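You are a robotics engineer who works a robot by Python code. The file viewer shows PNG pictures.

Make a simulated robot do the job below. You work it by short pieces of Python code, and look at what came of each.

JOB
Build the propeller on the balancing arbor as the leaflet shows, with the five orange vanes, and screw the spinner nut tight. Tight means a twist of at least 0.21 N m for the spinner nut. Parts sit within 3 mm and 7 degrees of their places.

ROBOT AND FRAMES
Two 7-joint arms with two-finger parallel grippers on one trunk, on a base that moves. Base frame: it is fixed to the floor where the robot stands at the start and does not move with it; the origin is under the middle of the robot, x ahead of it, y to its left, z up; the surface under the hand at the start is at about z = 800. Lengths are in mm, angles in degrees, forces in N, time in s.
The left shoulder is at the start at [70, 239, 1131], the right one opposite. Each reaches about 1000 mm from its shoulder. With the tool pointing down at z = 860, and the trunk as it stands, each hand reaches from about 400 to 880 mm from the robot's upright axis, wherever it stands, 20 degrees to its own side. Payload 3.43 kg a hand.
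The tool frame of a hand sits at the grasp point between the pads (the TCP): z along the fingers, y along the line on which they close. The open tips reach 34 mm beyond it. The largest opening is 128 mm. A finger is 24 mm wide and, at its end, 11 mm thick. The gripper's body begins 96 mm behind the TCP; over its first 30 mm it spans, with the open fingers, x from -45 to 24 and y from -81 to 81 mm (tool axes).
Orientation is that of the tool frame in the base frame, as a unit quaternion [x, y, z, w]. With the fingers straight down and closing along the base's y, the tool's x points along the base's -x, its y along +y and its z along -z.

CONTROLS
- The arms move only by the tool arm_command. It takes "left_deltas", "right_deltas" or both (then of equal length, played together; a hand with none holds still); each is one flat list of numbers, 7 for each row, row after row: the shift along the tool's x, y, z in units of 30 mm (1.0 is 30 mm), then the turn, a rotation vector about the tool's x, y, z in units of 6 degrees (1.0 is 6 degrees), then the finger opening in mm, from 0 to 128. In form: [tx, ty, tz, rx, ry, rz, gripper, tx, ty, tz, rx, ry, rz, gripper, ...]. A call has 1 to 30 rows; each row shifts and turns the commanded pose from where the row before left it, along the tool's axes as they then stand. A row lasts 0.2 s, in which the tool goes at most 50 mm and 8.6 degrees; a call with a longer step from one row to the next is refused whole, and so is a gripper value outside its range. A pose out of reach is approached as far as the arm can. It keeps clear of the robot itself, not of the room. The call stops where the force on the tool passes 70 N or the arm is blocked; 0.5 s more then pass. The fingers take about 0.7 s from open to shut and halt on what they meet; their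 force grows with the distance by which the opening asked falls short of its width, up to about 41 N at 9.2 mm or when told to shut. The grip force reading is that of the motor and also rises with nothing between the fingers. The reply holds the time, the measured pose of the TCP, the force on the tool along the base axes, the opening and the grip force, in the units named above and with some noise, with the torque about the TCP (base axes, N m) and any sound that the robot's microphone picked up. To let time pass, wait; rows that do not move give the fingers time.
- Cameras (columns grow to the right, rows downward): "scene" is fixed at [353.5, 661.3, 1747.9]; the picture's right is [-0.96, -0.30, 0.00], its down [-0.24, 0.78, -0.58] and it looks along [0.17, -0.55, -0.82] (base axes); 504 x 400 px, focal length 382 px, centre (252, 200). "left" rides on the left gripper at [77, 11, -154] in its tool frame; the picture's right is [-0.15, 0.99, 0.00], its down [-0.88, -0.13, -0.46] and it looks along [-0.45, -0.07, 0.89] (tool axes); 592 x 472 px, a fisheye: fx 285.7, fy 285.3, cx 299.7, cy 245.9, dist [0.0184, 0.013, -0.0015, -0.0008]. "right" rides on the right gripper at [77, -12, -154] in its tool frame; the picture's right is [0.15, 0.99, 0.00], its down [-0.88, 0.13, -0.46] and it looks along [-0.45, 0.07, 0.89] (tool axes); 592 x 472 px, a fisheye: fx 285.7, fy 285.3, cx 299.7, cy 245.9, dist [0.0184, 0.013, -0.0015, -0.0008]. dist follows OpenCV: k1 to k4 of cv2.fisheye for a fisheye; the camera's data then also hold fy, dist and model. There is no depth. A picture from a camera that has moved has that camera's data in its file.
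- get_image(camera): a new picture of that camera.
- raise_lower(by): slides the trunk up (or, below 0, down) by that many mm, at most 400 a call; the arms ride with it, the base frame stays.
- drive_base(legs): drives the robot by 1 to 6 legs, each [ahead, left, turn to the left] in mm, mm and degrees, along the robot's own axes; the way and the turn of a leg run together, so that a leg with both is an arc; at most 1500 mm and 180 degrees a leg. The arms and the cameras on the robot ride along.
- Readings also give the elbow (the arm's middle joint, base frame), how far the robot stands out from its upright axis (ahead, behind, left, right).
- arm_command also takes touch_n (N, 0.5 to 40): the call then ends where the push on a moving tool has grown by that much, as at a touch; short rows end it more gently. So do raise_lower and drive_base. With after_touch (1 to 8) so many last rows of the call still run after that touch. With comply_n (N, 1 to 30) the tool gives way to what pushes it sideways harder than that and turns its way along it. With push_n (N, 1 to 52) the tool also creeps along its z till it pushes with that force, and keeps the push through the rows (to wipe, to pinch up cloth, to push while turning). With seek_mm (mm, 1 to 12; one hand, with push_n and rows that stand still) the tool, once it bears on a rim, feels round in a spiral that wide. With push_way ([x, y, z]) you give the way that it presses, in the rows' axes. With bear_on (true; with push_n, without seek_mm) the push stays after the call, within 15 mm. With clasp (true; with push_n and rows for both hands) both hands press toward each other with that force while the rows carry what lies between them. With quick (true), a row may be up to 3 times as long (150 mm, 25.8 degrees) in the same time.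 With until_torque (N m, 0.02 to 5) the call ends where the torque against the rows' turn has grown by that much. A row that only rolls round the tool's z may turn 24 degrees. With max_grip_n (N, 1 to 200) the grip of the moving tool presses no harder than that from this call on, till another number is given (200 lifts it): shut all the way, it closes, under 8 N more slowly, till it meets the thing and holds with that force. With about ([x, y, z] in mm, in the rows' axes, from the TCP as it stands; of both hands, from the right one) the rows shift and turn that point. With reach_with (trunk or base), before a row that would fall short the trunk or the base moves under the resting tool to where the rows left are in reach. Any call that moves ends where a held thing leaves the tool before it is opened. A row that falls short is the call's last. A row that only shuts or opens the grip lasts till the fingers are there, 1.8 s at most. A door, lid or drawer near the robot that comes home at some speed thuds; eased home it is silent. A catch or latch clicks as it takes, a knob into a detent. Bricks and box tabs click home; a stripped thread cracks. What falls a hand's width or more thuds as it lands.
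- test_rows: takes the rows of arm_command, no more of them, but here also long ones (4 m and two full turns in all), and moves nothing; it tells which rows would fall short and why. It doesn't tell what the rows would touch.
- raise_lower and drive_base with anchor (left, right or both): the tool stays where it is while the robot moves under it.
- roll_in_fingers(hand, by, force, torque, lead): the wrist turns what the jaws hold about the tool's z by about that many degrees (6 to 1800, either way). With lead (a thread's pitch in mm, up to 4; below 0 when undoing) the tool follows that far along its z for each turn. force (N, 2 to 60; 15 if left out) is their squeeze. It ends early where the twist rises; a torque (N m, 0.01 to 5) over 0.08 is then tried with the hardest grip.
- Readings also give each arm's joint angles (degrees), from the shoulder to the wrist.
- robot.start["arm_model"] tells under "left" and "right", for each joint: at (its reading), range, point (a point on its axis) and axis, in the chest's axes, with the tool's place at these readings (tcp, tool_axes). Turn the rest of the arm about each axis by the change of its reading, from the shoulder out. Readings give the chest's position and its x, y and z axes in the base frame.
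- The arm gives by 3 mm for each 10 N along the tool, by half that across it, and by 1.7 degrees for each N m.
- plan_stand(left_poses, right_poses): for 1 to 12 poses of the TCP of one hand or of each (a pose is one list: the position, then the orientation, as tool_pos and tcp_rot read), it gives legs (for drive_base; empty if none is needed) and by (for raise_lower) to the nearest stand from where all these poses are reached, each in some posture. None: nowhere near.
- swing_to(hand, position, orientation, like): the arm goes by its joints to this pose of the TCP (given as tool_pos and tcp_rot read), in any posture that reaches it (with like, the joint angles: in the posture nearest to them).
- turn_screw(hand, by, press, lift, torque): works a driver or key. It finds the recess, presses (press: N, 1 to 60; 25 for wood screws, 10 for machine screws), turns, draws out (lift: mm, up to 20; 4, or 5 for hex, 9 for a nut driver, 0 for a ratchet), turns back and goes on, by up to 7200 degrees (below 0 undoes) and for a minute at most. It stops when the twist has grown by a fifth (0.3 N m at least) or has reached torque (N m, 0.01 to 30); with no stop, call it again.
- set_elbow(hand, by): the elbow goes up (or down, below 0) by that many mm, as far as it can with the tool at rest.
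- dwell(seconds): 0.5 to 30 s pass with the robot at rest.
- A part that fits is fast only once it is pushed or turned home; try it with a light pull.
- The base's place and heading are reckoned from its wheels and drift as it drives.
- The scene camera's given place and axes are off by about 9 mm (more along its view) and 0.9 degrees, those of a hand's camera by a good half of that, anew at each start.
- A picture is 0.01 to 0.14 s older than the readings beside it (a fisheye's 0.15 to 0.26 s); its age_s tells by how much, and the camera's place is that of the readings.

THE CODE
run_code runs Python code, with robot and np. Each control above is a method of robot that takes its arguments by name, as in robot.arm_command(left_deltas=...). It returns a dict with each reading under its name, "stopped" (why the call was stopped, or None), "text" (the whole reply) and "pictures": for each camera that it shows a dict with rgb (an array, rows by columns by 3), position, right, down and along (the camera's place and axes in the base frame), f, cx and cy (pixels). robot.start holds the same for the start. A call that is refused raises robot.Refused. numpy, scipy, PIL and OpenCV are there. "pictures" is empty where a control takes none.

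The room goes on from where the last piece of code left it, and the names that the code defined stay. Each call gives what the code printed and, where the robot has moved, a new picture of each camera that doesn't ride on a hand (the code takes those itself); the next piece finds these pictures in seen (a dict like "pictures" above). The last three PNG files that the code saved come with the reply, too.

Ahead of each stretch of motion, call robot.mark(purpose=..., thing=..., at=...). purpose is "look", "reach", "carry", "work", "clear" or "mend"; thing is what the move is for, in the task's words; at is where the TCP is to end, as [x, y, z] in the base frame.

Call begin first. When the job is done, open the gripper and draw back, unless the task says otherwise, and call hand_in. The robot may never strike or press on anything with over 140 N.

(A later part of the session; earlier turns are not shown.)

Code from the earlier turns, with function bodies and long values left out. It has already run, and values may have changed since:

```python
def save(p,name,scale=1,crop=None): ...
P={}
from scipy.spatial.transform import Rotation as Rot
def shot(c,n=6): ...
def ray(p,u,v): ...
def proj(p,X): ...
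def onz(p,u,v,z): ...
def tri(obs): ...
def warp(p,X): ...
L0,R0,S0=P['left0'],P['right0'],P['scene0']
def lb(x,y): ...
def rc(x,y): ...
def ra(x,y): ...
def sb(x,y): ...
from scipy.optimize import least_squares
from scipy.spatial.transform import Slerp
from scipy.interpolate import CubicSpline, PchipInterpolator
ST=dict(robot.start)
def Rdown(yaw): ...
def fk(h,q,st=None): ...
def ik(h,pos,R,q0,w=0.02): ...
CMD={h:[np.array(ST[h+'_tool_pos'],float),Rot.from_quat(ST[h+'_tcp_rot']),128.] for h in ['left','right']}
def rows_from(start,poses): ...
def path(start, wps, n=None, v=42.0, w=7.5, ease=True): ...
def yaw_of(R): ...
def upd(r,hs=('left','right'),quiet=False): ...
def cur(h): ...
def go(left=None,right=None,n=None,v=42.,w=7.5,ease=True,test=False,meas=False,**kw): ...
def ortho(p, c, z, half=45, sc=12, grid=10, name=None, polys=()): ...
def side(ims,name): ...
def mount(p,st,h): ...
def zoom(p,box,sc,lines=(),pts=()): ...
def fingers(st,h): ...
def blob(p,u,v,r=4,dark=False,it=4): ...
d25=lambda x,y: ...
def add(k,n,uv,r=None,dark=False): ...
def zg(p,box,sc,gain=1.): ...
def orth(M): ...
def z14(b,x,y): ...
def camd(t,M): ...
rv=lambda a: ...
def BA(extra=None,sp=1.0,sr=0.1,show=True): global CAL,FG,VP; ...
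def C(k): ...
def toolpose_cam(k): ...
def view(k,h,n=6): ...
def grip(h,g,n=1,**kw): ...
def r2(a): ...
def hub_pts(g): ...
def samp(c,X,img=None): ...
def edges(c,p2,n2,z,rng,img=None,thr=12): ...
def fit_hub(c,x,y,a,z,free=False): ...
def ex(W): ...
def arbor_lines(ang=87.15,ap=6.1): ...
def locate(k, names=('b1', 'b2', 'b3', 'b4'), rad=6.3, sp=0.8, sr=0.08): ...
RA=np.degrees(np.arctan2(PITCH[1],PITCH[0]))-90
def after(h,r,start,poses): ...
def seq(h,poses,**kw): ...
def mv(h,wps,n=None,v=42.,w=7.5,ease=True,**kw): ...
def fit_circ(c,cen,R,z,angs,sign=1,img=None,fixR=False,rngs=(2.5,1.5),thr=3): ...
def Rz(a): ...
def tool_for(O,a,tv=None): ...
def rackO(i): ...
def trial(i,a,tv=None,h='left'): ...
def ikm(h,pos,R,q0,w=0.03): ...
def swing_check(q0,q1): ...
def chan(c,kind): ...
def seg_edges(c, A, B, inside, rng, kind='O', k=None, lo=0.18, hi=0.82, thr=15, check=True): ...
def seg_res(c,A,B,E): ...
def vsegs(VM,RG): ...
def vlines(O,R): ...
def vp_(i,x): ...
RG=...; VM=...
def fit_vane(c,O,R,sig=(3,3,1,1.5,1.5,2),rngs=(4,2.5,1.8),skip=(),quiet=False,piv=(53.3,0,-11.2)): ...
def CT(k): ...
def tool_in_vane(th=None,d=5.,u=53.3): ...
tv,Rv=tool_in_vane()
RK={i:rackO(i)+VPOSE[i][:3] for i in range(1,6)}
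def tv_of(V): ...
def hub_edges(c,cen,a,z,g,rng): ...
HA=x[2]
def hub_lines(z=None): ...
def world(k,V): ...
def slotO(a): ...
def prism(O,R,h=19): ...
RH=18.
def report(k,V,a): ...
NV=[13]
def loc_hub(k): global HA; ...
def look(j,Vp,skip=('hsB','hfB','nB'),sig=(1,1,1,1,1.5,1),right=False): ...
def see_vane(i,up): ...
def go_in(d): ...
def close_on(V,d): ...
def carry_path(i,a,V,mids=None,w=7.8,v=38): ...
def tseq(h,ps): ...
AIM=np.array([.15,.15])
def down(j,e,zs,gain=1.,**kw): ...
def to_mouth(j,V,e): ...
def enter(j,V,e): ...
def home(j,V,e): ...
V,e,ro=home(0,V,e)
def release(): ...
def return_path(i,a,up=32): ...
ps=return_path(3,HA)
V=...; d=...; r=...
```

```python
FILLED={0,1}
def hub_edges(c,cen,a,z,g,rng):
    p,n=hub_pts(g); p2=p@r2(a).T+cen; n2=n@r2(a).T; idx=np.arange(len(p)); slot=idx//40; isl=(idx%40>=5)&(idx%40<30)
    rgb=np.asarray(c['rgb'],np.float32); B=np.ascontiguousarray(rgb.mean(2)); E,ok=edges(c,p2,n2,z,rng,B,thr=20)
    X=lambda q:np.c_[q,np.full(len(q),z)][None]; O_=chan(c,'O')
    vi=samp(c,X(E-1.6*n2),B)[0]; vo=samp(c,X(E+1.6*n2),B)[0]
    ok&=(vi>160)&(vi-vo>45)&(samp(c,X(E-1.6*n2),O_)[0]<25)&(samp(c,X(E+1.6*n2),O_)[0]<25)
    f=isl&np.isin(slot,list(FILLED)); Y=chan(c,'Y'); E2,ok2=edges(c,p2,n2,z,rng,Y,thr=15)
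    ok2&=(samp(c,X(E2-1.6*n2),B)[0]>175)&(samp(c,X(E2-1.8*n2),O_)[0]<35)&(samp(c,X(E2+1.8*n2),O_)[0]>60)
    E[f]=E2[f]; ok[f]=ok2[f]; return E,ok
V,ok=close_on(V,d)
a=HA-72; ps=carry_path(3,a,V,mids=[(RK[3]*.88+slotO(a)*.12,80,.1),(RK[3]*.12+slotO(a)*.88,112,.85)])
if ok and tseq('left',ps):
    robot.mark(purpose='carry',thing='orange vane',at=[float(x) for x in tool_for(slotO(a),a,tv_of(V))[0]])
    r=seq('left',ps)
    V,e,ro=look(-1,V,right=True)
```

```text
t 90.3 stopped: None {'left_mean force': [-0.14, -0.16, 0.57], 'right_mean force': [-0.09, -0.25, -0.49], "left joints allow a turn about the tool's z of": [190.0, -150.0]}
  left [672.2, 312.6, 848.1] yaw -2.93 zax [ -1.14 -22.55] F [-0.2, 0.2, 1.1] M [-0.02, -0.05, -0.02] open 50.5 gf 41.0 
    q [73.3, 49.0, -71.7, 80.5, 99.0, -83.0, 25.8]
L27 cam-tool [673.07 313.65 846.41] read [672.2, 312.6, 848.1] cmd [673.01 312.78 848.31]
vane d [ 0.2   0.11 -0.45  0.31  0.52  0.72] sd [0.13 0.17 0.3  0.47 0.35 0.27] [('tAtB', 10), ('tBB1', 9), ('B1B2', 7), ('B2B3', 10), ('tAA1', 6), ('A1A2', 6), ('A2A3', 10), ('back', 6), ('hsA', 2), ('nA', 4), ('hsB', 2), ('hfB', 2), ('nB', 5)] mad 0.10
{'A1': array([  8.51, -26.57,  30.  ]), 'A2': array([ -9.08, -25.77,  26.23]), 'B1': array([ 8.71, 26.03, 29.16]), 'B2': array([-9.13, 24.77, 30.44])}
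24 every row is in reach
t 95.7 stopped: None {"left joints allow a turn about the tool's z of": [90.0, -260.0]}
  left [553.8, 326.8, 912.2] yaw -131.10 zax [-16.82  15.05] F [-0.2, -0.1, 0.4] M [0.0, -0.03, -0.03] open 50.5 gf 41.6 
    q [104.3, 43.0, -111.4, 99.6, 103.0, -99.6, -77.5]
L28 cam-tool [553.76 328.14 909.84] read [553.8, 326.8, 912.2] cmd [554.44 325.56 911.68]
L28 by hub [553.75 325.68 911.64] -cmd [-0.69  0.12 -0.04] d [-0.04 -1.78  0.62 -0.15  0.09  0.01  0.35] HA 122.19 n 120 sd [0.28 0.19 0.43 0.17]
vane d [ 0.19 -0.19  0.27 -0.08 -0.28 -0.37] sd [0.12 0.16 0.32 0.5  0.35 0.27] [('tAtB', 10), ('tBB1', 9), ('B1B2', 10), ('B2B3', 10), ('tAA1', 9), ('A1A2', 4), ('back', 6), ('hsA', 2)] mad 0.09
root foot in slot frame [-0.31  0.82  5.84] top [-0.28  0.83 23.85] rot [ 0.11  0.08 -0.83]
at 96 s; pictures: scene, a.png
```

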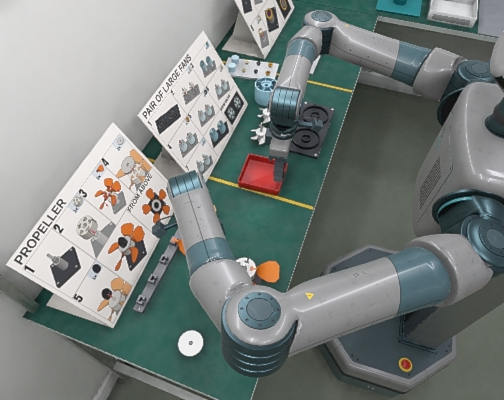

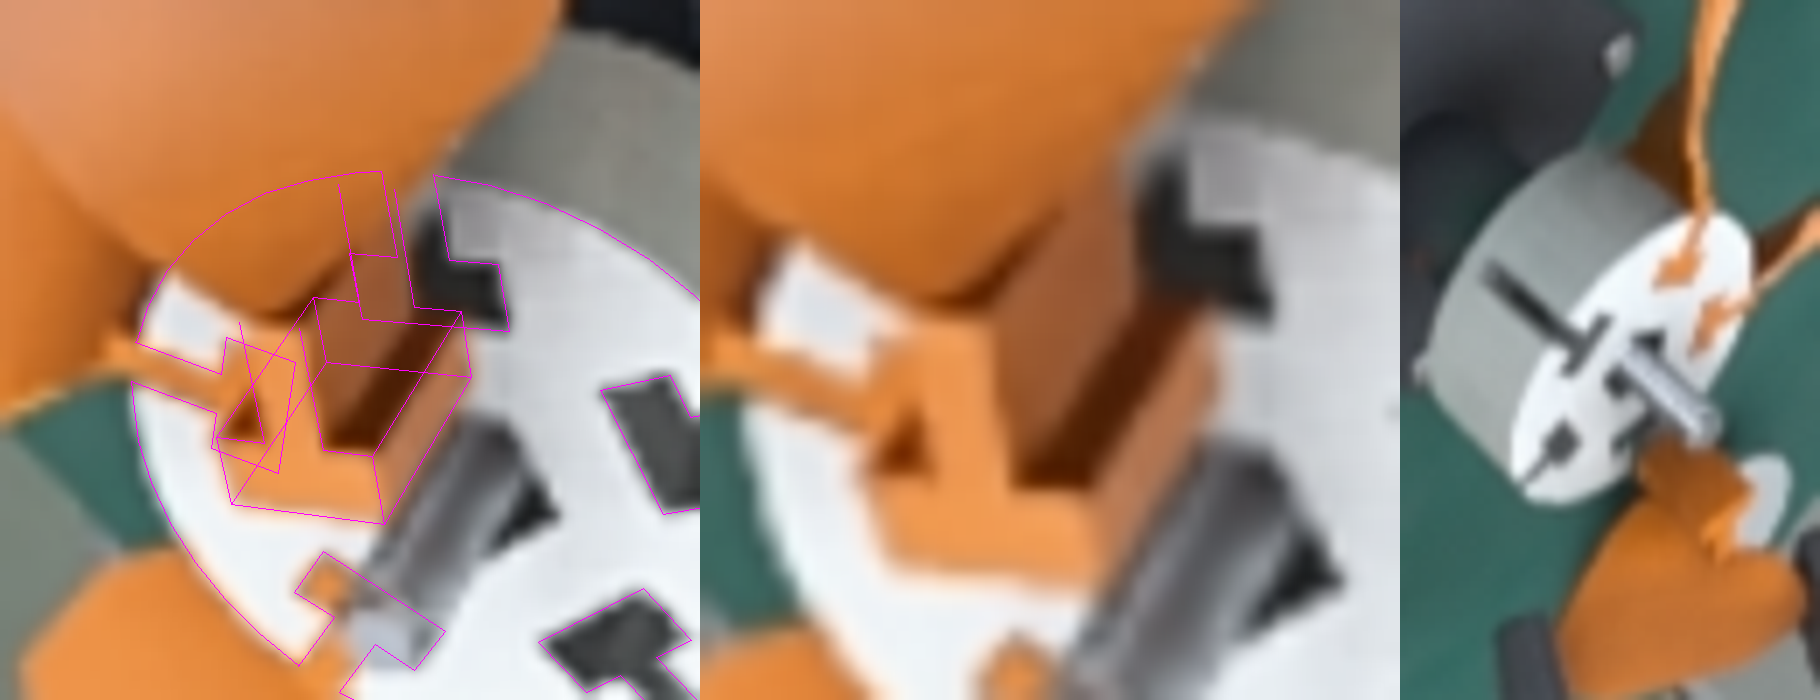

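```python
def to_mouth(j,V,e):
    h=e[2]-1.5; down(j,e,(h*.55,h*.9,h),gain=.75); return look(j,V,sig=(.5,.5,.5,.5,.7,.5))
def finish(j,V,e):
    V,e,ro=to_mouth(j,V,e)
    if np.abs(e[:2]-AIM).max()>.85: return V,e,ro,False
    V,e,ro=enter(j,V,e)
    if ST['stopped'] or e[2]>-1.8 or abs(ro[1])>1.2 or ST['left_force'][2]>2.2: return V,e,ro,False
    V,e,ro=home(j,V,e); return V,e,ro,e[2]<-17.8
V,e,ro,ok=finish(-1,V,e); print(ok)
```

```text
t 96.4 stopped: None {"left joints allow a turn about the tool's z of": [90.0, -260.0]}
  left [554.6, 324.8, 908.2] yaw -131.10 zax [-16.82  15.05] F [0.9, -0.8, 0.4] M [0.01, 0.01, -0.02] open 50.5 gf 40.6 
    q [103.8, 42.9, -111.4, 99.4, 102.7, -99.3, -77.5]
L29 cam-tool [555.5  326.59 905.3 ] read [554.6, 324.8, 908.2] cmd [555.04 325.5  907.33]
L29 by hub [554.41 324.95 907.83] -cmd [-0.63 -0.55  0.49] d [-0.64 -0.74  1.08 -0.15  0.02  0.    0.08] HA 122.28 n 123 sd [0.26 0.17 0.37 0.17]
vane d [ 0.04 -0.05  0.11 -0.04  0.01 -0.09] sd [0.1  0.13 0.26 0.38 0.3  0.3 ] [('tAtB', 10), ('tBB1', 9), ('B1B2', 10), ('B2B3', 10), ('tAA1', 9), ('A1A2', 4), ('back', 6)] mad 0.09
root foot in slot frame [-0.39 -0.19  2.12] top [-0.37 -0.14 20.13] rot [ 0.02  0.08 -1.  ]
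t 97.6 stopped: None {"left joints allow a turn about the tool's z of": [90.0, -260.0]}
  left [554.8, 325.5, 902.0] yaw -131.10 zax [-16.82  15.05] F [-0.4, 0.3, 0.0] M [0.01, 0.01, -0.02] open 50.5 gf 41.0 
    q [103.2, 42.8, -111.5, 99.2, 102.3, -98.9, -77.5]
L30 cam-tool [555.73 325.09 900.55] read [554.8, 325.5, 902.0] cmd [555.11 326.01 901.71]
L30 by hub [554.89 324.73 901.69] -cmd [-0.22 -1.28 -0.02] d [-0.37 -0.56  0.42  0.    0.01  0.   -1.97] HA 120.31 n 124 sd [0.26 0.16 0.34 0.16]
vane d [ 0.01 -0.02  0.07  0.16 -0.03  0.28] sd [0.12 0.16 0.34 0.5  0.36 0.29] [('tAtB', 10), ('tBB1', 9), ('B1B2', 10), ('B2B3', 10), ('tAA1', 9), ('A1A2', 3), ('back', 6), ('nA', 4)] mad 0.10
root foot in slot frame [-0.19 -0.28 -4.01] top [-0.19 -0.43 13.99] rot [ 0.28 -0.02  1.27]
t 99.2 stopped: None {"left joints allow a turn about the tool's z of": [90.0, -250.0]}
  left [555.6, 325.2, 888.1] yaw -131.11 zax [-16.78  14.95] F [-0.4, -0.5, 2.2] M [-0.03, 0.04, -0.02] open 50.5 gf 40.5 
    q [101.8, 42.9, -111.6, 99.1, 101.2, -97.9, -77.5]
L31 cam-tool [555.16 327.49 886.82] read [555.6, 325.2, 888.1] cmd [555.07 326.28 887.02]
L31 by hub [554.49 325.58 887.15] -cmd [-0.57 -0.7   0.13] d [-0.89 -0.76 -0.31  0.05 -0.06 -0.    0.74] HA 121.05 n 111 sd [0.29 0.15 0.35 0.19]
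vane d [-0.03  0.   -0.02  0.37  0.29  0.12] sd [0.12 0.15 0.29 0.52 0.35 0.26] [('tAtB', 10), ('tBB1', 9), ('B1B2', 10), ('B2B3', 10), ('tAA1', 9), ('A1A2', 2), ('A2A3', 10), ('back', 6), ('hsA', 2), ('nA', 5)] mad 0.08
root foot in slot frame [  0.14   0.22 -18.34] top [ 0.22  0.01 -0.33] rot [0.55 0.26 0.65]
True
at 99 s; pictures: scene, a.png
```

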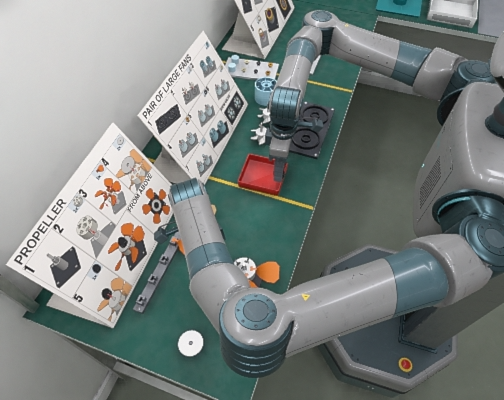

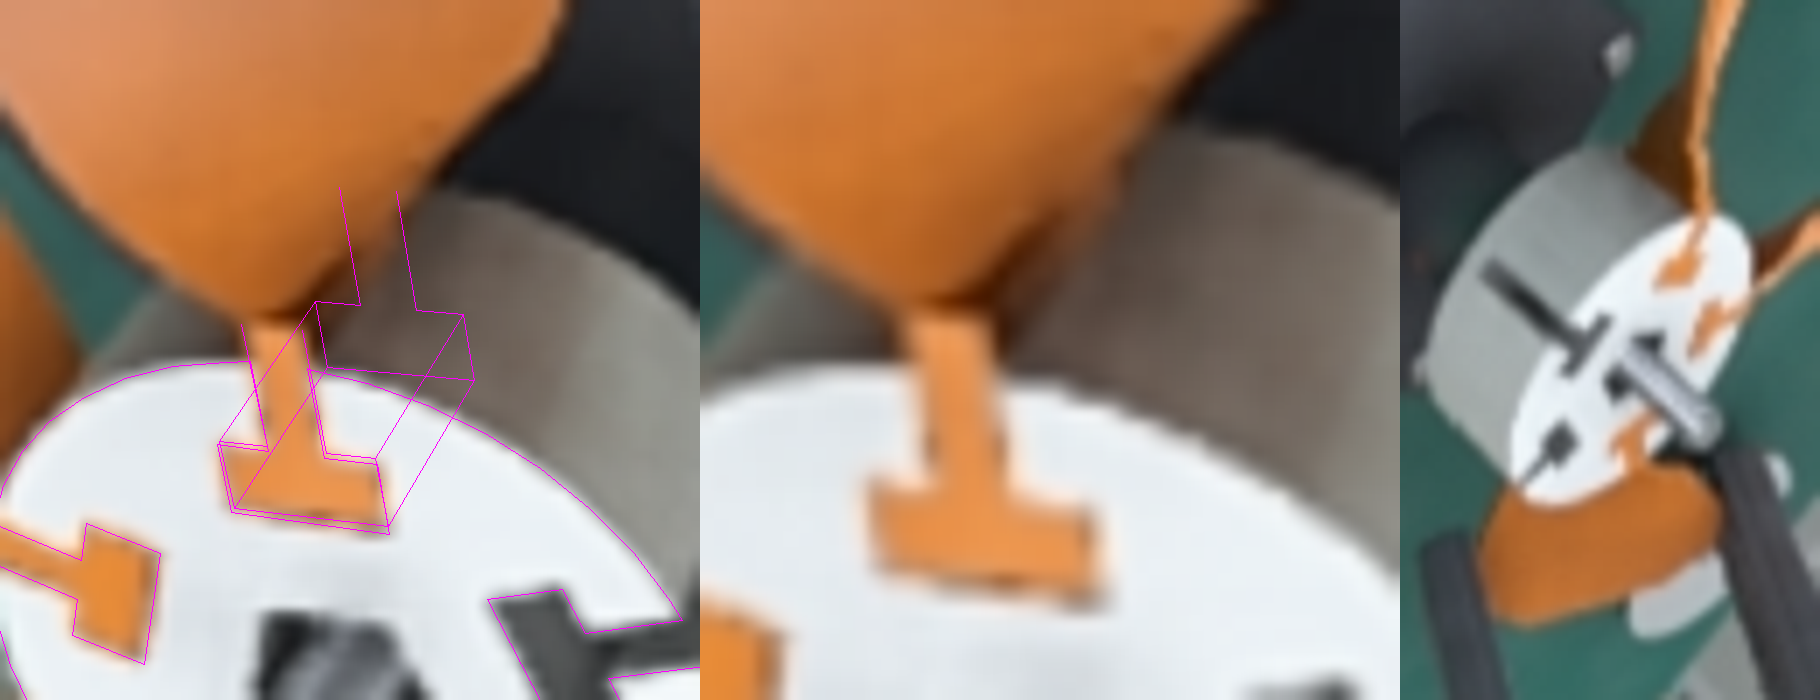

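```python
FILLED.add(4)
r=release(); ps=return_path(2,HA-72)
if not r['stopped'] and tseq('left',ps):
    robot.mark(purpose='reach',thing='orange vane',at=[float(x) for x in tool_for(RK[2],RA+180)[0]])
    r=seq('left',ps); V,d=see_vane(2,32)
    if not r['stopped'] and np.abs(d-[0,0,32]).max()<3.5:
        r=go_in((d+[0,0,32])/2); V,d=see_vane(2,0)
```

```text
t 100.5 stopped: None {"left joints allow a turn about the tool's z of": [90.0, -260.0]}
  left [563.9, 315.1, 918.8] yaw -130.82 zax [-16.31  14.91] F [0.2, 0.2, -0.5] M [-0.01, 0.0, -0.03] open 63.8 gf 0.1 
    q [104.9, 41.4, -111.4, 97.9, 103.8, -99.6, -77.7]
19 every row is in reach
t 104.9 stopped: None {"left joints allow a turn about the tool's z of": [200.0, -160.0]}
  left [668.8, 266.1, 876.8] yaw -2.83 zax [ -1.   -22.55] F [-1.3, 1.1, -0.6] M [-0.02, -0.02, -0.01] open 63.8 gf 0.2 
    q [103.4, 45.1, -117.8, 85.2, 123.0, -61.3, 24.7]
L32 cam-tool [669.66 266.63 877.56] read [668.8, 266.1, 876.8] cmd [670.05 265.77 878.03]
vane d [-0.54 -0.61 -0.73  0.04 -0.05 -0.21] sd [0.13 0.15 0.32 0.27 0.26 0.2 ] [('tAtB', 10), ('tBB1', 8), ('B1B2', 9), ('B2B3', 10), ('tAA1', 6), ('A2A3', 9), ('back', 5), ('hsA', 2), ('nA', 4), ('hsB', 2), ('hfB', 2), ('nB', 4)] mad 0.10
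to go (tool) [-1.25  0.15 31.87] rot [-0.1   0.26  0.17]
t 106.0 stopped: None {"left joints allow a turn about the tool's z of": [200.0, -160.0]}
  left [670.2, 252.5, 849.6] yaw -2.69 zax [ -1.09 -22.65] F [0.0, 0.4, 0.6] M [0.01, 0.01, 0.01] open 59.4 gf 0.1 
    q [100.4, 43.7, -117.5, 85.0, 121.7, -58.7, 25.5]
L33 cam-tool [668.44 251.85 848.6 ] read [670.2, 252.5, 849.6] cmd [670.06 253.12 848.06]
vane d [-0.09  0.44 -1.16  0.1   0.04 -0.07] sd [0.11 0.12 0.25 0.27 0.23 0.18] [('tAtB', 10), ('tBB1', 9), ('B1B2', 10), ('B2B3', 10), ('tAA1', 7), ('A2A3', 10), ('back', 6), ('hsA', 2), ('nA', 5), ('hsB', 2), ('hfB', 2), ('nB', 4)] mad 0.07
to go (tool) [-0.17  1.45  1.27] rot [-0.23 -0.03  0.16]
at 106 s; pictures: scene, a.png
```

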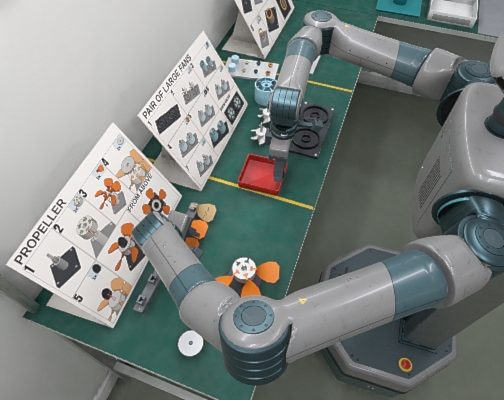

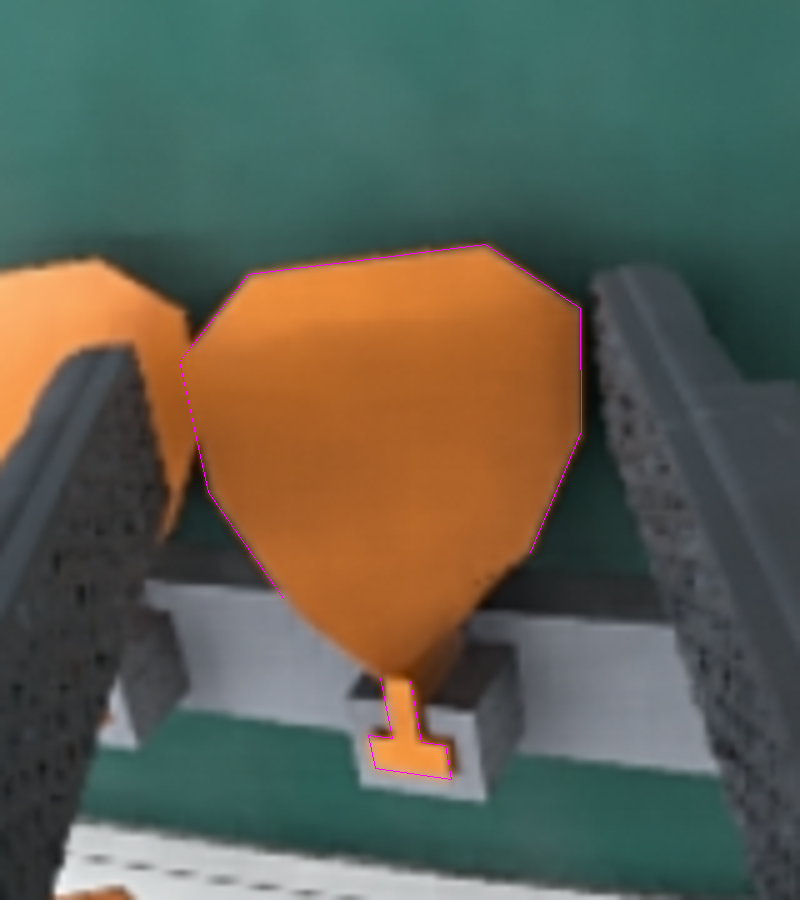

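```python
def carry_long(a,V,w=8.45):
    tvv=tv_of(V); b,R_,_=CMD['left']; A0=RA+180
    ps=[(b+[0,0,z],R_,38) for z in (3,10,23)]; s=ps[-1][0]; e,Re=tool_for(slotO(a)+[0,0,55],a,tvv)
    n=int(np.ceil(abs(a-A0)/w)); dR=(Rz(a-A0)*R_).inv()*Re; fz=PchipInterpolator([0,3/n,.45,.8,1],[s[2],s[2]+48,958,958,e[2]])
    for k in range(1,n+1):
        u=k/n; m=s+(e-s)*(3*u*u-2*u**3); m[2]=fz(u); ps.append((m,Rz((a-A0)*u)*R_*Rot.from_rotvec(dR.as_rotvec()*u),38))
    return ps+[(e+[0,0,z],Re,38) for z in (-15,-26,-31.5)]
V,ok=close_on(V,d)
a=HA-144; ps=carry_long(a,V)
if ok and tseq('left',ps):
    robot.mark(purpose='carry',thing='orange vane',at=[float(x) for x in tool_for(slotO(a),a,tv_of(V))[0]])
    r=seq('left',ps)
    V,e,ro=look(-2,V,right=True)
```

```text
t 107.1 stopped: None {'left_mean force': [-0.57, -0.3, 1.38], 'right_mean force': [0.11, 0.24, -0.38], "left joints allow a turn about the tool's z of": [200.0, -160.0]}
  left [668.6, 251.9, 847.4] yaw -2.95 zax [ -1.03 -22.65] F [-1.1, -1.2, 3.3] M [-0.03, -0.07, -0.07] open 50.8 gf 41.2 
    q [100.0, 43.8, -117.3, 84.8, 121.7, -58.5, 25.0]
L34 cam-tool [668.93 252.44 846.2 ] read [668.6, 251.9, 847.4] cmd [670.07 253.36 846.03]
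vane d [-0.48  0.67  0.75  0.86  0.1   0.95] sd [0.12 0.16 0.28 0.49 0.33 0.27] [('tAtB', 10), ('tBB1', 9), ('B1B2', 8), ('B2B3', 10), ('tAA1', 7), ('A1A2', 10), ('A2A3', 10), ('back', 6), ('hsA', 2), ('nA', 4), ('hsB', 2), ('hfB', 2), ('nB', 4)] mad 0.13
{'A1': array([  7.98, -26.61,  28.82]), 'A2': array([ -9.63, -25.74,  25.15]), 'B1': array([ 8.24, 26.  , 28.47]), 'B2': array([-9.59, 24.76, 29.85])}
30 every row is in reach
t 113.7 stopped: None {"left joints allow a turn about the tool's z of": [40.0, -300.0]}
  left [560.3, 243.9, 909.7] yaw 156.34 zax [ 9.2  19.67] F [-0.4, -0.1, -0.8] M [0.0, -0.01, -0.01] open 50.8 gf 40.8 
    q [104.7, 37.4, -109.3, 118.4, 82.3, -93.6, -124.2]
L35 cam-tool [560.48 243.37 909.76] read [560.3, 243.9, 909.7] cmd [560.67 243.54 910.96]
L35 by hub [559.32 242.9  910.33] -cmd [-1.36 -0.64 -0.64] d [-1.08 -0.73  0.6   0.03  0.01  0.01 -0.1 ] HA 120.95 n 116 sd [0.21 0.24 0.37 0.16]
vane d [ 0.12 -0.15  0.08 -0.06 -0.4  -0.55] sd [0.11 0.15 0.28 0.48 0.32 0.3 ] [('tAtB', 10), ('tBB1', 9), ('B1B2', 10), ('B2B3', 10), ('tAA1', 9), ('A1A2', 10), ('back', 6), ('hsA', 2)] mad 0.08
root foot in slot frame [-0.68 -0.73  4.37] top [-0.87 -0.63 22.34] rot [-0.22 -0.62 -0.59]
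at 114 s; pictures: scene, a.png
```

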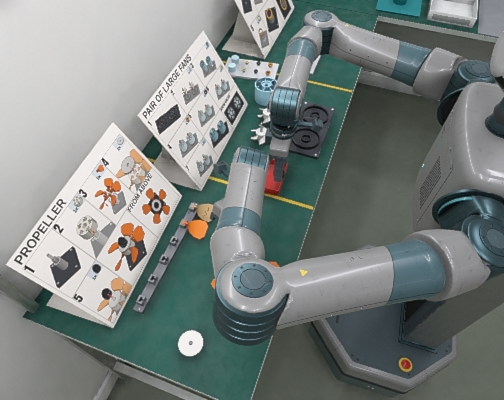

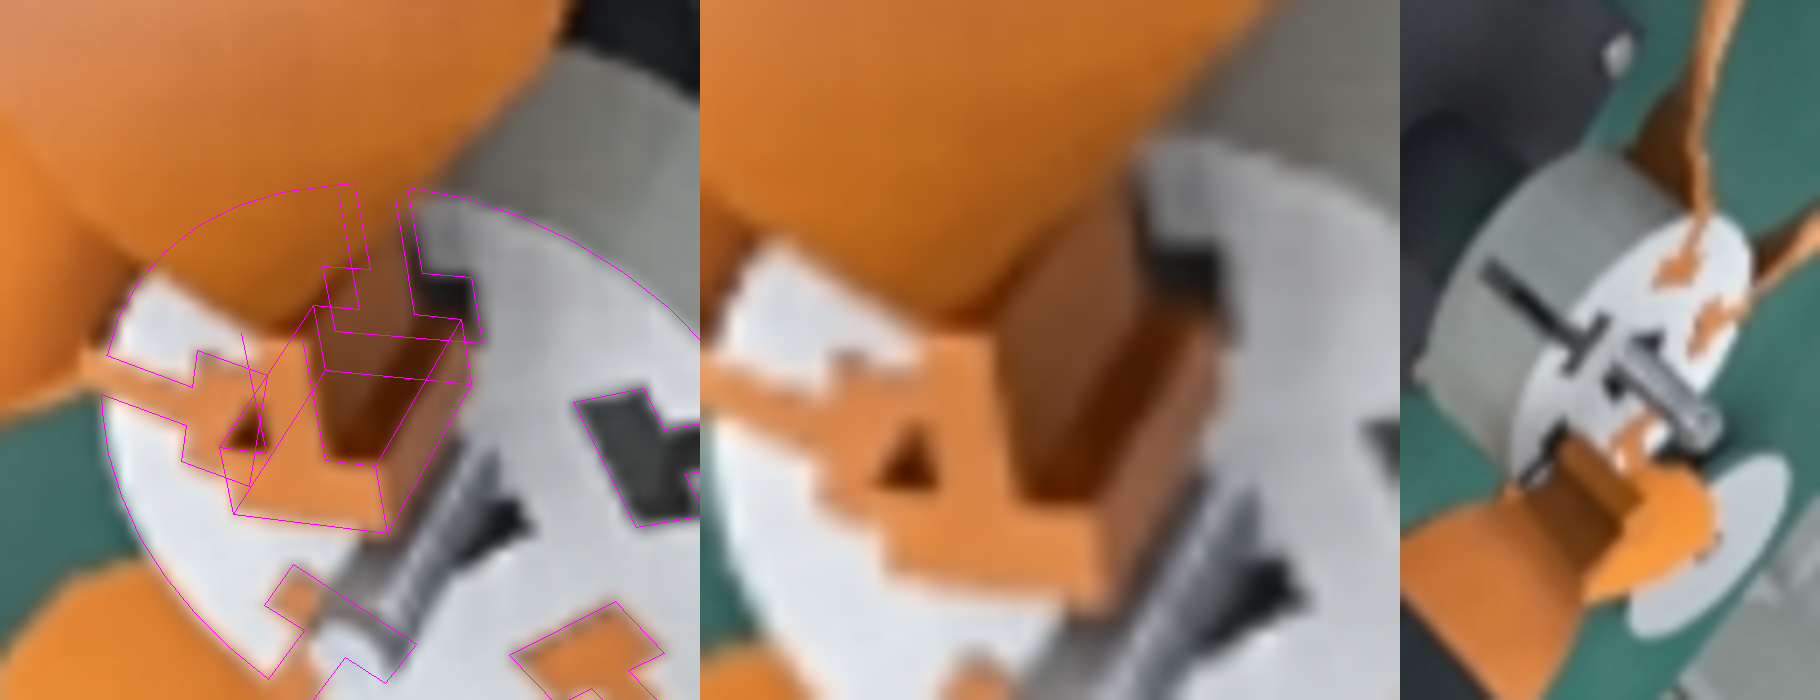

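```python
V,e,ro,ok=finish(-2,V,e); print(ok)
```

```text
t 114.4 stopped: None {"left joints allow a turn about the tool's z of": [40.0, -300.0]}
  left [560.5, 244.3, 910.6] yaw 156.32 zax [ 9.09 19.7 ] F [-0.3, 0.7, 0.6] M [0.01, 0.0, -0.03] open 50.8 gf 41.6 
    q [104.5, 37.4, -109.4, 118.3, 82.1, -93.6, -124.2]
L36 cam-tool [560.71 244.75 907.61] read [560.5, 244.3, 910.6] cmd [561.5  243.9  908.09]
L36 by hub [559.91 242.97 908.69] -cmd [-1.59 -0.93  0.6 ] d [-0.69 -1.56 -0.41 -0.02  0.03  0.01  0.05] HA 121.00 n 118 sd [0.2  0.24 0.36 0.16]
vane d [ 0.05 -0.03  0.06 -0.06 -0.05  0.  ] sd [0.1  0.12 0.24 0.37 0.28 0.3 ] [('tAtB', 10), ('tBB1', 9), ('B1B2', 10), ('B2B3', 10), ('tAA1', 9), ('A1A2', 10), ('back', 6)] mad 0.08
root foot in slot frame [-0.15 -0.53  2.83] top [-0.33 -0.41 20.8 ] rot [-0.29 -0.57 -0.59]
t 115.6 stopped: None {"left joints allow a turn about the tool's z of": [40.0, -300.0]}
  left [561.6, 243.1, 901.3] yaw 156.32 zax [ 9.09 19.7 ] F [-1.7, 0.4, 1.1] M [0.01, 0.0, 0.0] open 50.8 gf 40.6 
    q [103.8, 37.3, -109.7, 118.1, 81.4, -93.2, -124.0]
L37 cam-tool [561.98 243.64 900.04] read [561.6, 243.1, 901.3] cmd [561.94 244.31 901.76]
L37 by hub [560.73 242.88 902.71] -cmd [-1.21 -1.43  0.95] d [-1.06 -0.49  2.04  0.02  0.02  0.01 -0.62] HA 120.38 n 124 sd [0.2  0.23 0.35 0.16]
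vane d [ 0.   -0.    0.06  0.08 -0.01  0.28] sd [0.11 0.15 0.28 0.48 0.32 0.28] [('tAtB', 10), ('tBB1', 9), ('B1B2', 10), ('B2B3', 10), ('tAA1', 9), ('A1A2', 9), ('back', 6), ('nA', 4)] mad 0.10
root foot in slot frame [ 0.62 -0.31 -3.07] top [ 0.45 -0.27 14.9 ] rot [-0.18 -0.55  0.31]
t 117.2 stopped: None {"left joints allow a turn about the tool's z of": [50.0, -300.0]}
  left [560.7, 245.4, 886.5] yaw 156.14 zax [ 8.91 19.84] F [0.0, 0.3, 2.8] M [0.11, 0.07, -0.02] open 50.8 gf 40.9 
    q [102.3, 37.1, -110.4, 118.0, 79.8, -92.5, -123.7]
L38 cam-tool [561.98 244.13 884.46] read [560.7, 245.4, 886.5] cmd [561.82 244.61 886.13]
L38 by hub [560.24 244.49 886.27] -cmd [-1.58 -0.12  0.14] d [-1.11 -0.27  0.79 -0.07 -0.03  0.01  1.51] HA 121.89 n 110 sd [0.2  0.25 0.36 0.2 ]
vane d [-0.01 -0.05  0.11  0.37  0.22  0.06] sd [0.11 0.14 0.25 0.49 0.32 0.26] [('tAtB', 10), ('tBB1', 9), ('B1B2', 10), ('B2B3', 10), ('tAA1', 9), ('A1A2', 9), ('A2A3', 10), ('back', 6), ('hsA', 2), ('nA', 5)] mad 0.08
root foot in slot frame [ -0.53   0.46 -19.15] top [-0.62  0.46 -1.17] rot [ 0.19 -0.28 -1.17]
True
at 117 s; pictures: scene, a.png
```

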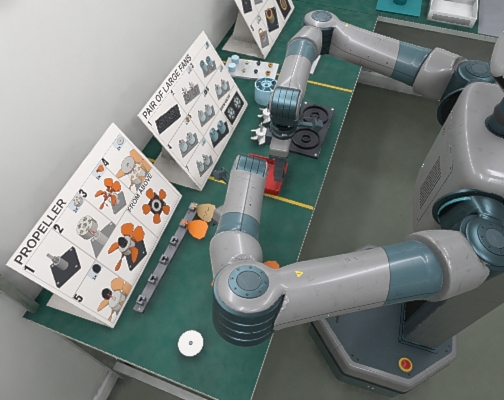

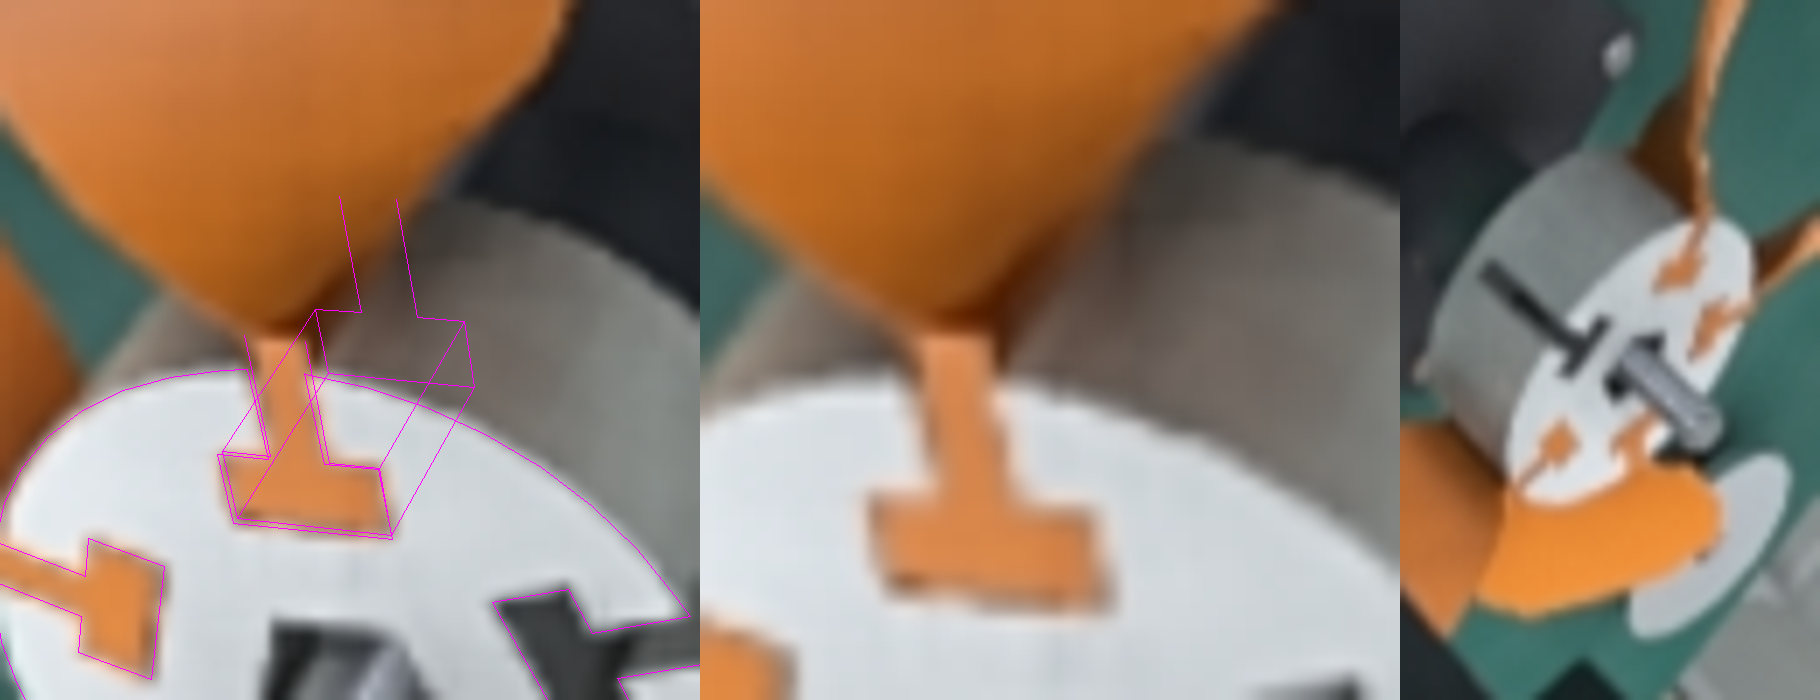

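```python
FILLED.add(3)
# leaflet lean from the scene picture
B0=np.array([769.7,498.4,804.4]); dd=ray(S0,*d25(15,660)); tt=np.linspace(600,1300,701); X=S0['position']+tt[:,None]*dd
i=np.argmin(abs(X[:,1]-497)); print('leaflet top',X[i])
tv2=(tv,Rv*Rz(180))
b,R_,_=CMD['left']; zt=R_.apply([0,0,1]); st=[b-zt*35,R_,64]
pg1,Rg2=tool_for(RK[1],RA+180,tv2); z2=Rg2.apply([0,0,1]); e_=pg1-z2*85
sl=Slerp([0,1],Rot.concatenate([R_,Rg2]))
ps2=path(st,[([560,222,955],sl(.15),64),([625,222,960],sl(.7),64),(e_,Rg2,64),(pg1-z2*32,Rg2,64)],v=36,w=8)
a=HA+144; tail=[(pg1,Rg2,64)]+[(*tool_for((RK[1]+[0,0,90])*(1-u)+(slotO(a)+[0,0,70])*u,(RA+180)*(1-u)+a*u,tv2),64) for u in (0,.3,.6,1)]+[(*tool_for(slotO(a),a,tv2),64)]
ok=tseq('left',[tuple(st)]+ps2+tail); print('camera at',pg1+Rg2.apply([77,11,-154]))
```

```text
leaflet top [ 882.07  497.03 1102.83]
17 every row is in reach
camera at [745.81 239.66 994.62]
at 117 s; pictures: scene
```

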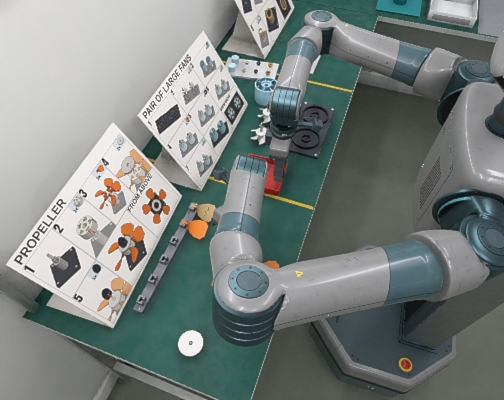

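```python
VN=(-tv2[1].inv().apply(tv2[0]),tv2[1].inv())
def fit_vane(c,O,R,sig=(3,3,1,1.5,1.5,2),rngs=(4,2.5,1.8),skip=(),quiet=False,piv=(53.3,0,-11.2)):
    piv=np.array(piv); x=np.zeros(6); S=vsegs(VM,RG)
    def pose(x):
        R2=R*Rot.from_rotvec(np.radians(x[3:])); return O+R.apply(x[:3]+piv)-R2.apply(piv),R2
    for rng in rngs:
        o,r=pose(x); ED=[]
        for sn,(A,B,I) in S.items():
            if sn in skip: continue
            E=seg_edges(c,o+r.apply(A),o+r.apply(B),o+r.apply(I),rng,'O' if sn in('hfA','hfB','hsA','nA') else 'R')
            if len(E)>=2: ED.append((sn,E))
        def f(x):
            o,r=pose(x); return np.concatenate([seg_res(c,o+r.apply(S[sn][0]),o+r.apply(S[sn][1]),E)/.35 for sn,E in ED]+[x/np.array(sig)])
        s=least_squares(f,x,loss='soft_l1',f_scale=1); x=s.x
    if not quiet: print('vane d',x,[(sn,len(E)) for sn,E in ED],'mad %.2f'%(np.median(abs(s.fun))*.35))
    return pose(x)
r=release()
if not r['stopped']:
    robot.mark(purpose='reach',thing='orange vane',at=[float(x) for x in pg1])
    r=seq('left',ps2); V,d=see_vane(1,32)
    zoom(CT('L%d'%(NV[0]-1)),(200,90,400,270),6,vlines(*V)).save('a.png')
```

```text
t 118.7 stopped: None {"left joints allow a turn about the tool's z of": [50.0, -300.0]}
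  left [555.4, 231.6, 920.0] yaw 156.03 zax [ 8.92 19.82] F [-0.8, -0.1, 0.3] M [-0.01, 0.02, 0.05] open 63.7 gf 0.1 
    q [104.9, 36.1, -108.1, 118.7, 83.7, -94.9, -123.0]
t 121.1 stopped: None {"left joints allow a turn about the tool's z of": [30.0, -340.0]}
  left [667.4, 205.7, 877.5] yaw 177.00 zax [ -1.38 -22.31] F [-0.5, -0.3, -0.4] M [-0.01, 0.01, -0.01] open 63.7 gf 0.0 
    q [89.4, 43.1, -94.5, 87.4, 107.9, -70.4, -142.7]
L39 cam-tool [666.95 205.94 875.11] read [667.4, 205.7, 877.5] cmd [667.08 205.89 878.02]
vane d [ 0.04 -0.09 -0.1   0.48  0.03 -0.35] [('tAtB', 10), ('tBB1', 8), ('B1B2', 9), ('B2B3', 10), ('tAA1', 8), ('A1A2', 8), ('A2A3', 9), ('back', 7), ('hsA', 3), ('hfA', 2), ('nA', 6), ('hsB', 3), ('nB', 3)] mad 0.14
to go (tool) [ 0.22  0.48 30.46] rot [-0.48  0.25  0.14]
at 121 s; pictures: scene, a.png
```

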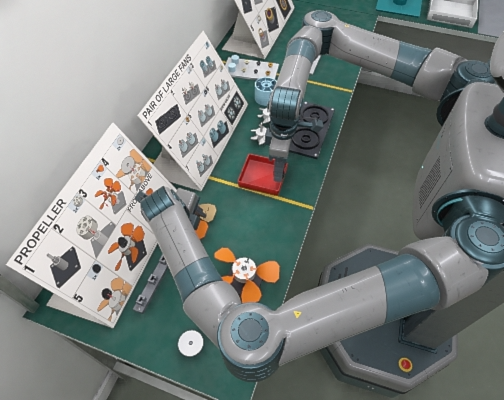

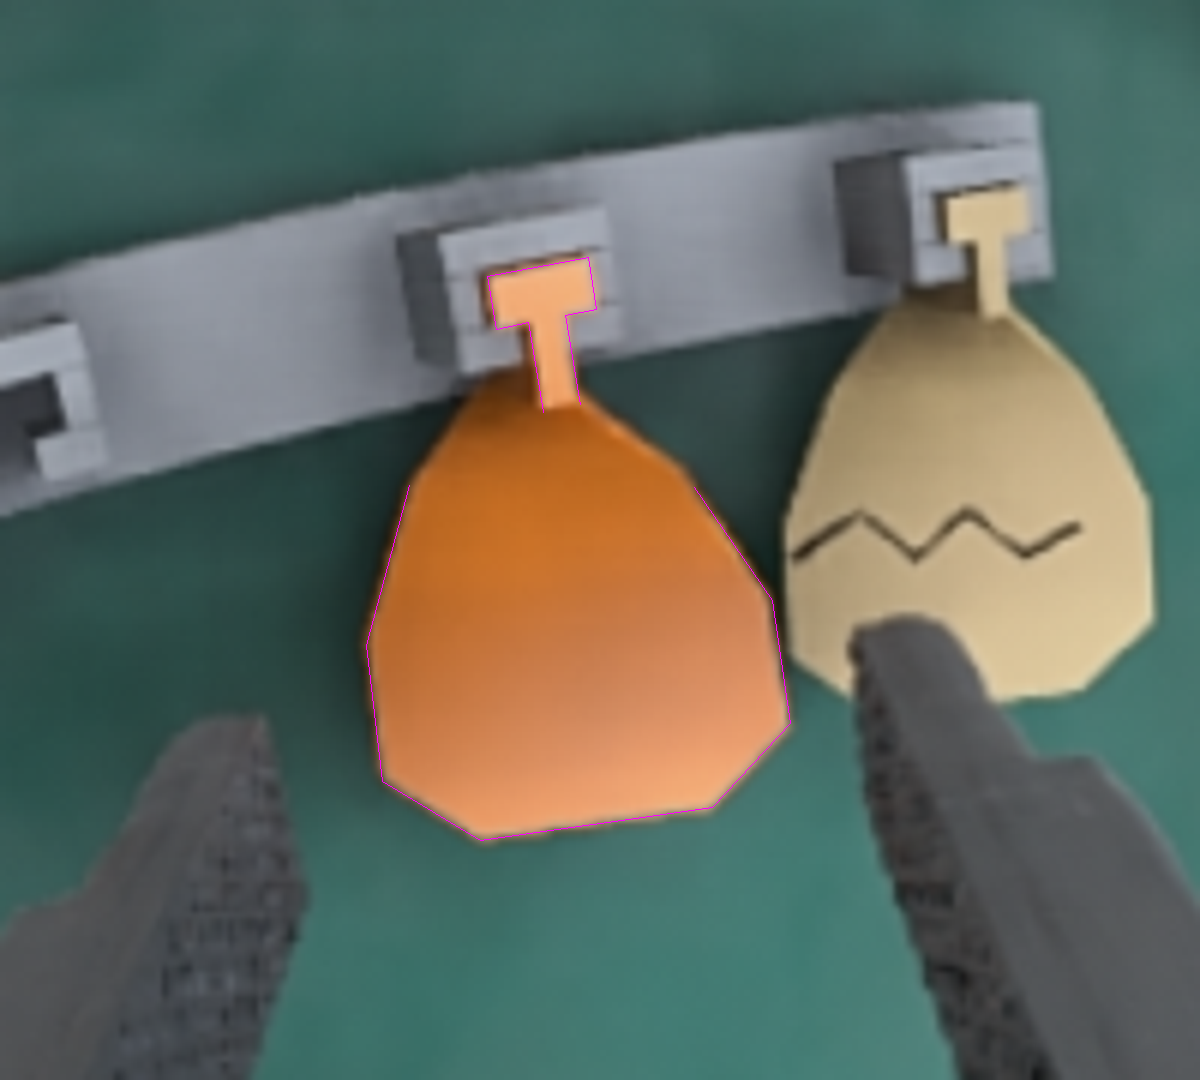

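```python
def look(j,Vp,skip=('hfB',),sig=(1,1,1,1,1.5,1),right=False):
    k='L%d'%NV[0]; NV[0]+=1
    view(k,'left'); c=loc_hub(k); Vn=fit_vane(CT(k),*Vp,sig=sig,skip=skip)
    O,R,e,ro=report(k,Vn,HA+72*j); u,v=np.round(proj(c,O+[0,0,-9])).astype(int)
    ims=[zoom(c,(u-60,v-85,u+50,v+35),6,hub_lines()+prism(O,R,RH)),zg(c,(u-25,v-20,u+25,v+30),14)]
    if right:
        P['tmp']=shot('right',3); ims.append(zg(P['tmp'],(532,240,592,340),7))
    side(ims,'a.png'); return Vn,e,ro
r=go_in(np.array([.1,.2,31.2])); V,d=see_vane(1,0)
if np.abs(d).max()<2.5:
    V,ok=close_on(V,d)
    a=HA+144; ps=carry_long(a,V,w=7.6)
    if ok and tseq('left',ps):
        robot.mark(purpose='carry',thing='orange vane',at=[float(x) for x in tool_for(slotO(a),a,tv_of(V))[0]])
        r=seq('left',ps)
        V,e,ro=look(2,V,right=True)
```

```text
t 122.1 stopped: None {"left joints allow a turn about the tool's z of": [30.0, -340.0]}
  left [666.4, 192.8, 848.1] yaw 177.00 zax [ -0.8  -22.43] F [0.3, -0.1, -0.2] M [0.01, 0.02, 0.0] open 59.6 gf 0.0 
    q [86.9, 42.0, -94.8, 87.8, 105.5, -67.6, -141.3]
L40 cam-tool [665.9  192.48 846.55] read [666.4, 192.8, 848.1] cmd [666.57 193.29 848.82]
vane d [ 0.28 -0.57 -1.07  1.11  0.06 -0.66] [('tAtB', 10), ('tBB1', 9), ('B1B2', 10), ('B2B3', 10), ('tAA1', 9), ('A1A2', 9), ('A2A3', 10), ('back', 8), ('hsA', 4), ('hfA', 2), ('nA', 7), ('hsB', 4), ('nB', 4)] mad 0.16
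to go (tool) [-0.07 -1.21 -0.68] rot [-1.05 -0.37  0.52]
t 123.2 stopped: None {'left_mean force': [-0.34, -0.12, 0.47], 'right_mean force': [-0.06, -0.09, -0.25], "left joints allow a turn about the tool's z of": [30.0, -340.0]}
  left [665.8, 194.2, 849.2] yaw 177.14 zax [ -0.89 -22.45] F [-0.6, -0.6, 0.1] M [-0.01, -0.03, -0.05] open 50.7 gf 40.7 
    q [86.8, 42.1, -94.7, 87.7, 105.6, -67.6, -141.6]
L41 cam-tool [666.19 194.6  845.79] read [665.8, 194.2, 849.2] cmd [666.61 194.07 848.49]
vane d [-0.41  0.26  1.09  0.48 -0.27  0.4 ] [('tAtB', 10), ('tBB1', 9), ('B1B2', 10), ('B2B3', 10), ('tAA1', 7), ('A2A3', 10), ('back', 8), ('hsA', 4), ('hfA', 2), ('nA', 7), ('hsB', 4), ('nB', 3)] mad 0.13
{'A1': array([-8.62, 26.32, 27.6 ]), 'A2': array([ 9.05, 25.62, 24.24]), 'B1': array([ -8.23, -26.28,  28.08]), 'B2': array([  9.57, -24.79,  29.73])}
18 every row is in reach
t 127.3 stopped: None {"left joints allow a turn about the tool's z of": [180.0, -180.0]}
  left [485.1, 213.0, 911.5] yaw -94.35 zax [20.99 -1.26] F [0.0, 0.3, 0.2] M [0.02, -0.02, 0.03] open 50.7 gf 40.8 
    q [101.8, 50.4, -104.2, 141.6, 68.6, -80.5, -0.5]
L42 cam-tool [485.48 212.85 909.21] read [485.1, 213.0, 911.5] cmd [486.07 212.35 910.58]
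L42 by hub [485.06 212.39 911.77] -cmd [-1.01  0.05  1.19] d [-0.23 -0.53  1.41  0.    0.    0.    0.11] HA 122.00 n 163 sd [0.15 0.08 0.27 0.17]
vane d [-0.1  -0.04  0.27  0.12 -0.33  0.14] [('tAtB', 10), ('tBB1', 9), ('B1B2', 10), ('B2B3', 10), ('tAA1', 6), ('A2A3', 10), ('back', 5), ('hsA', 4), ('hfA', 2), ('nA', 7)] mad 0.09
root foot in slot frame [ 0.11 -0.91  6.54] top [-0.05 -0.96 24.51] rot [ 0.18 -0.49 -0.25]
at 127 s; pictures: scene, a.png
```

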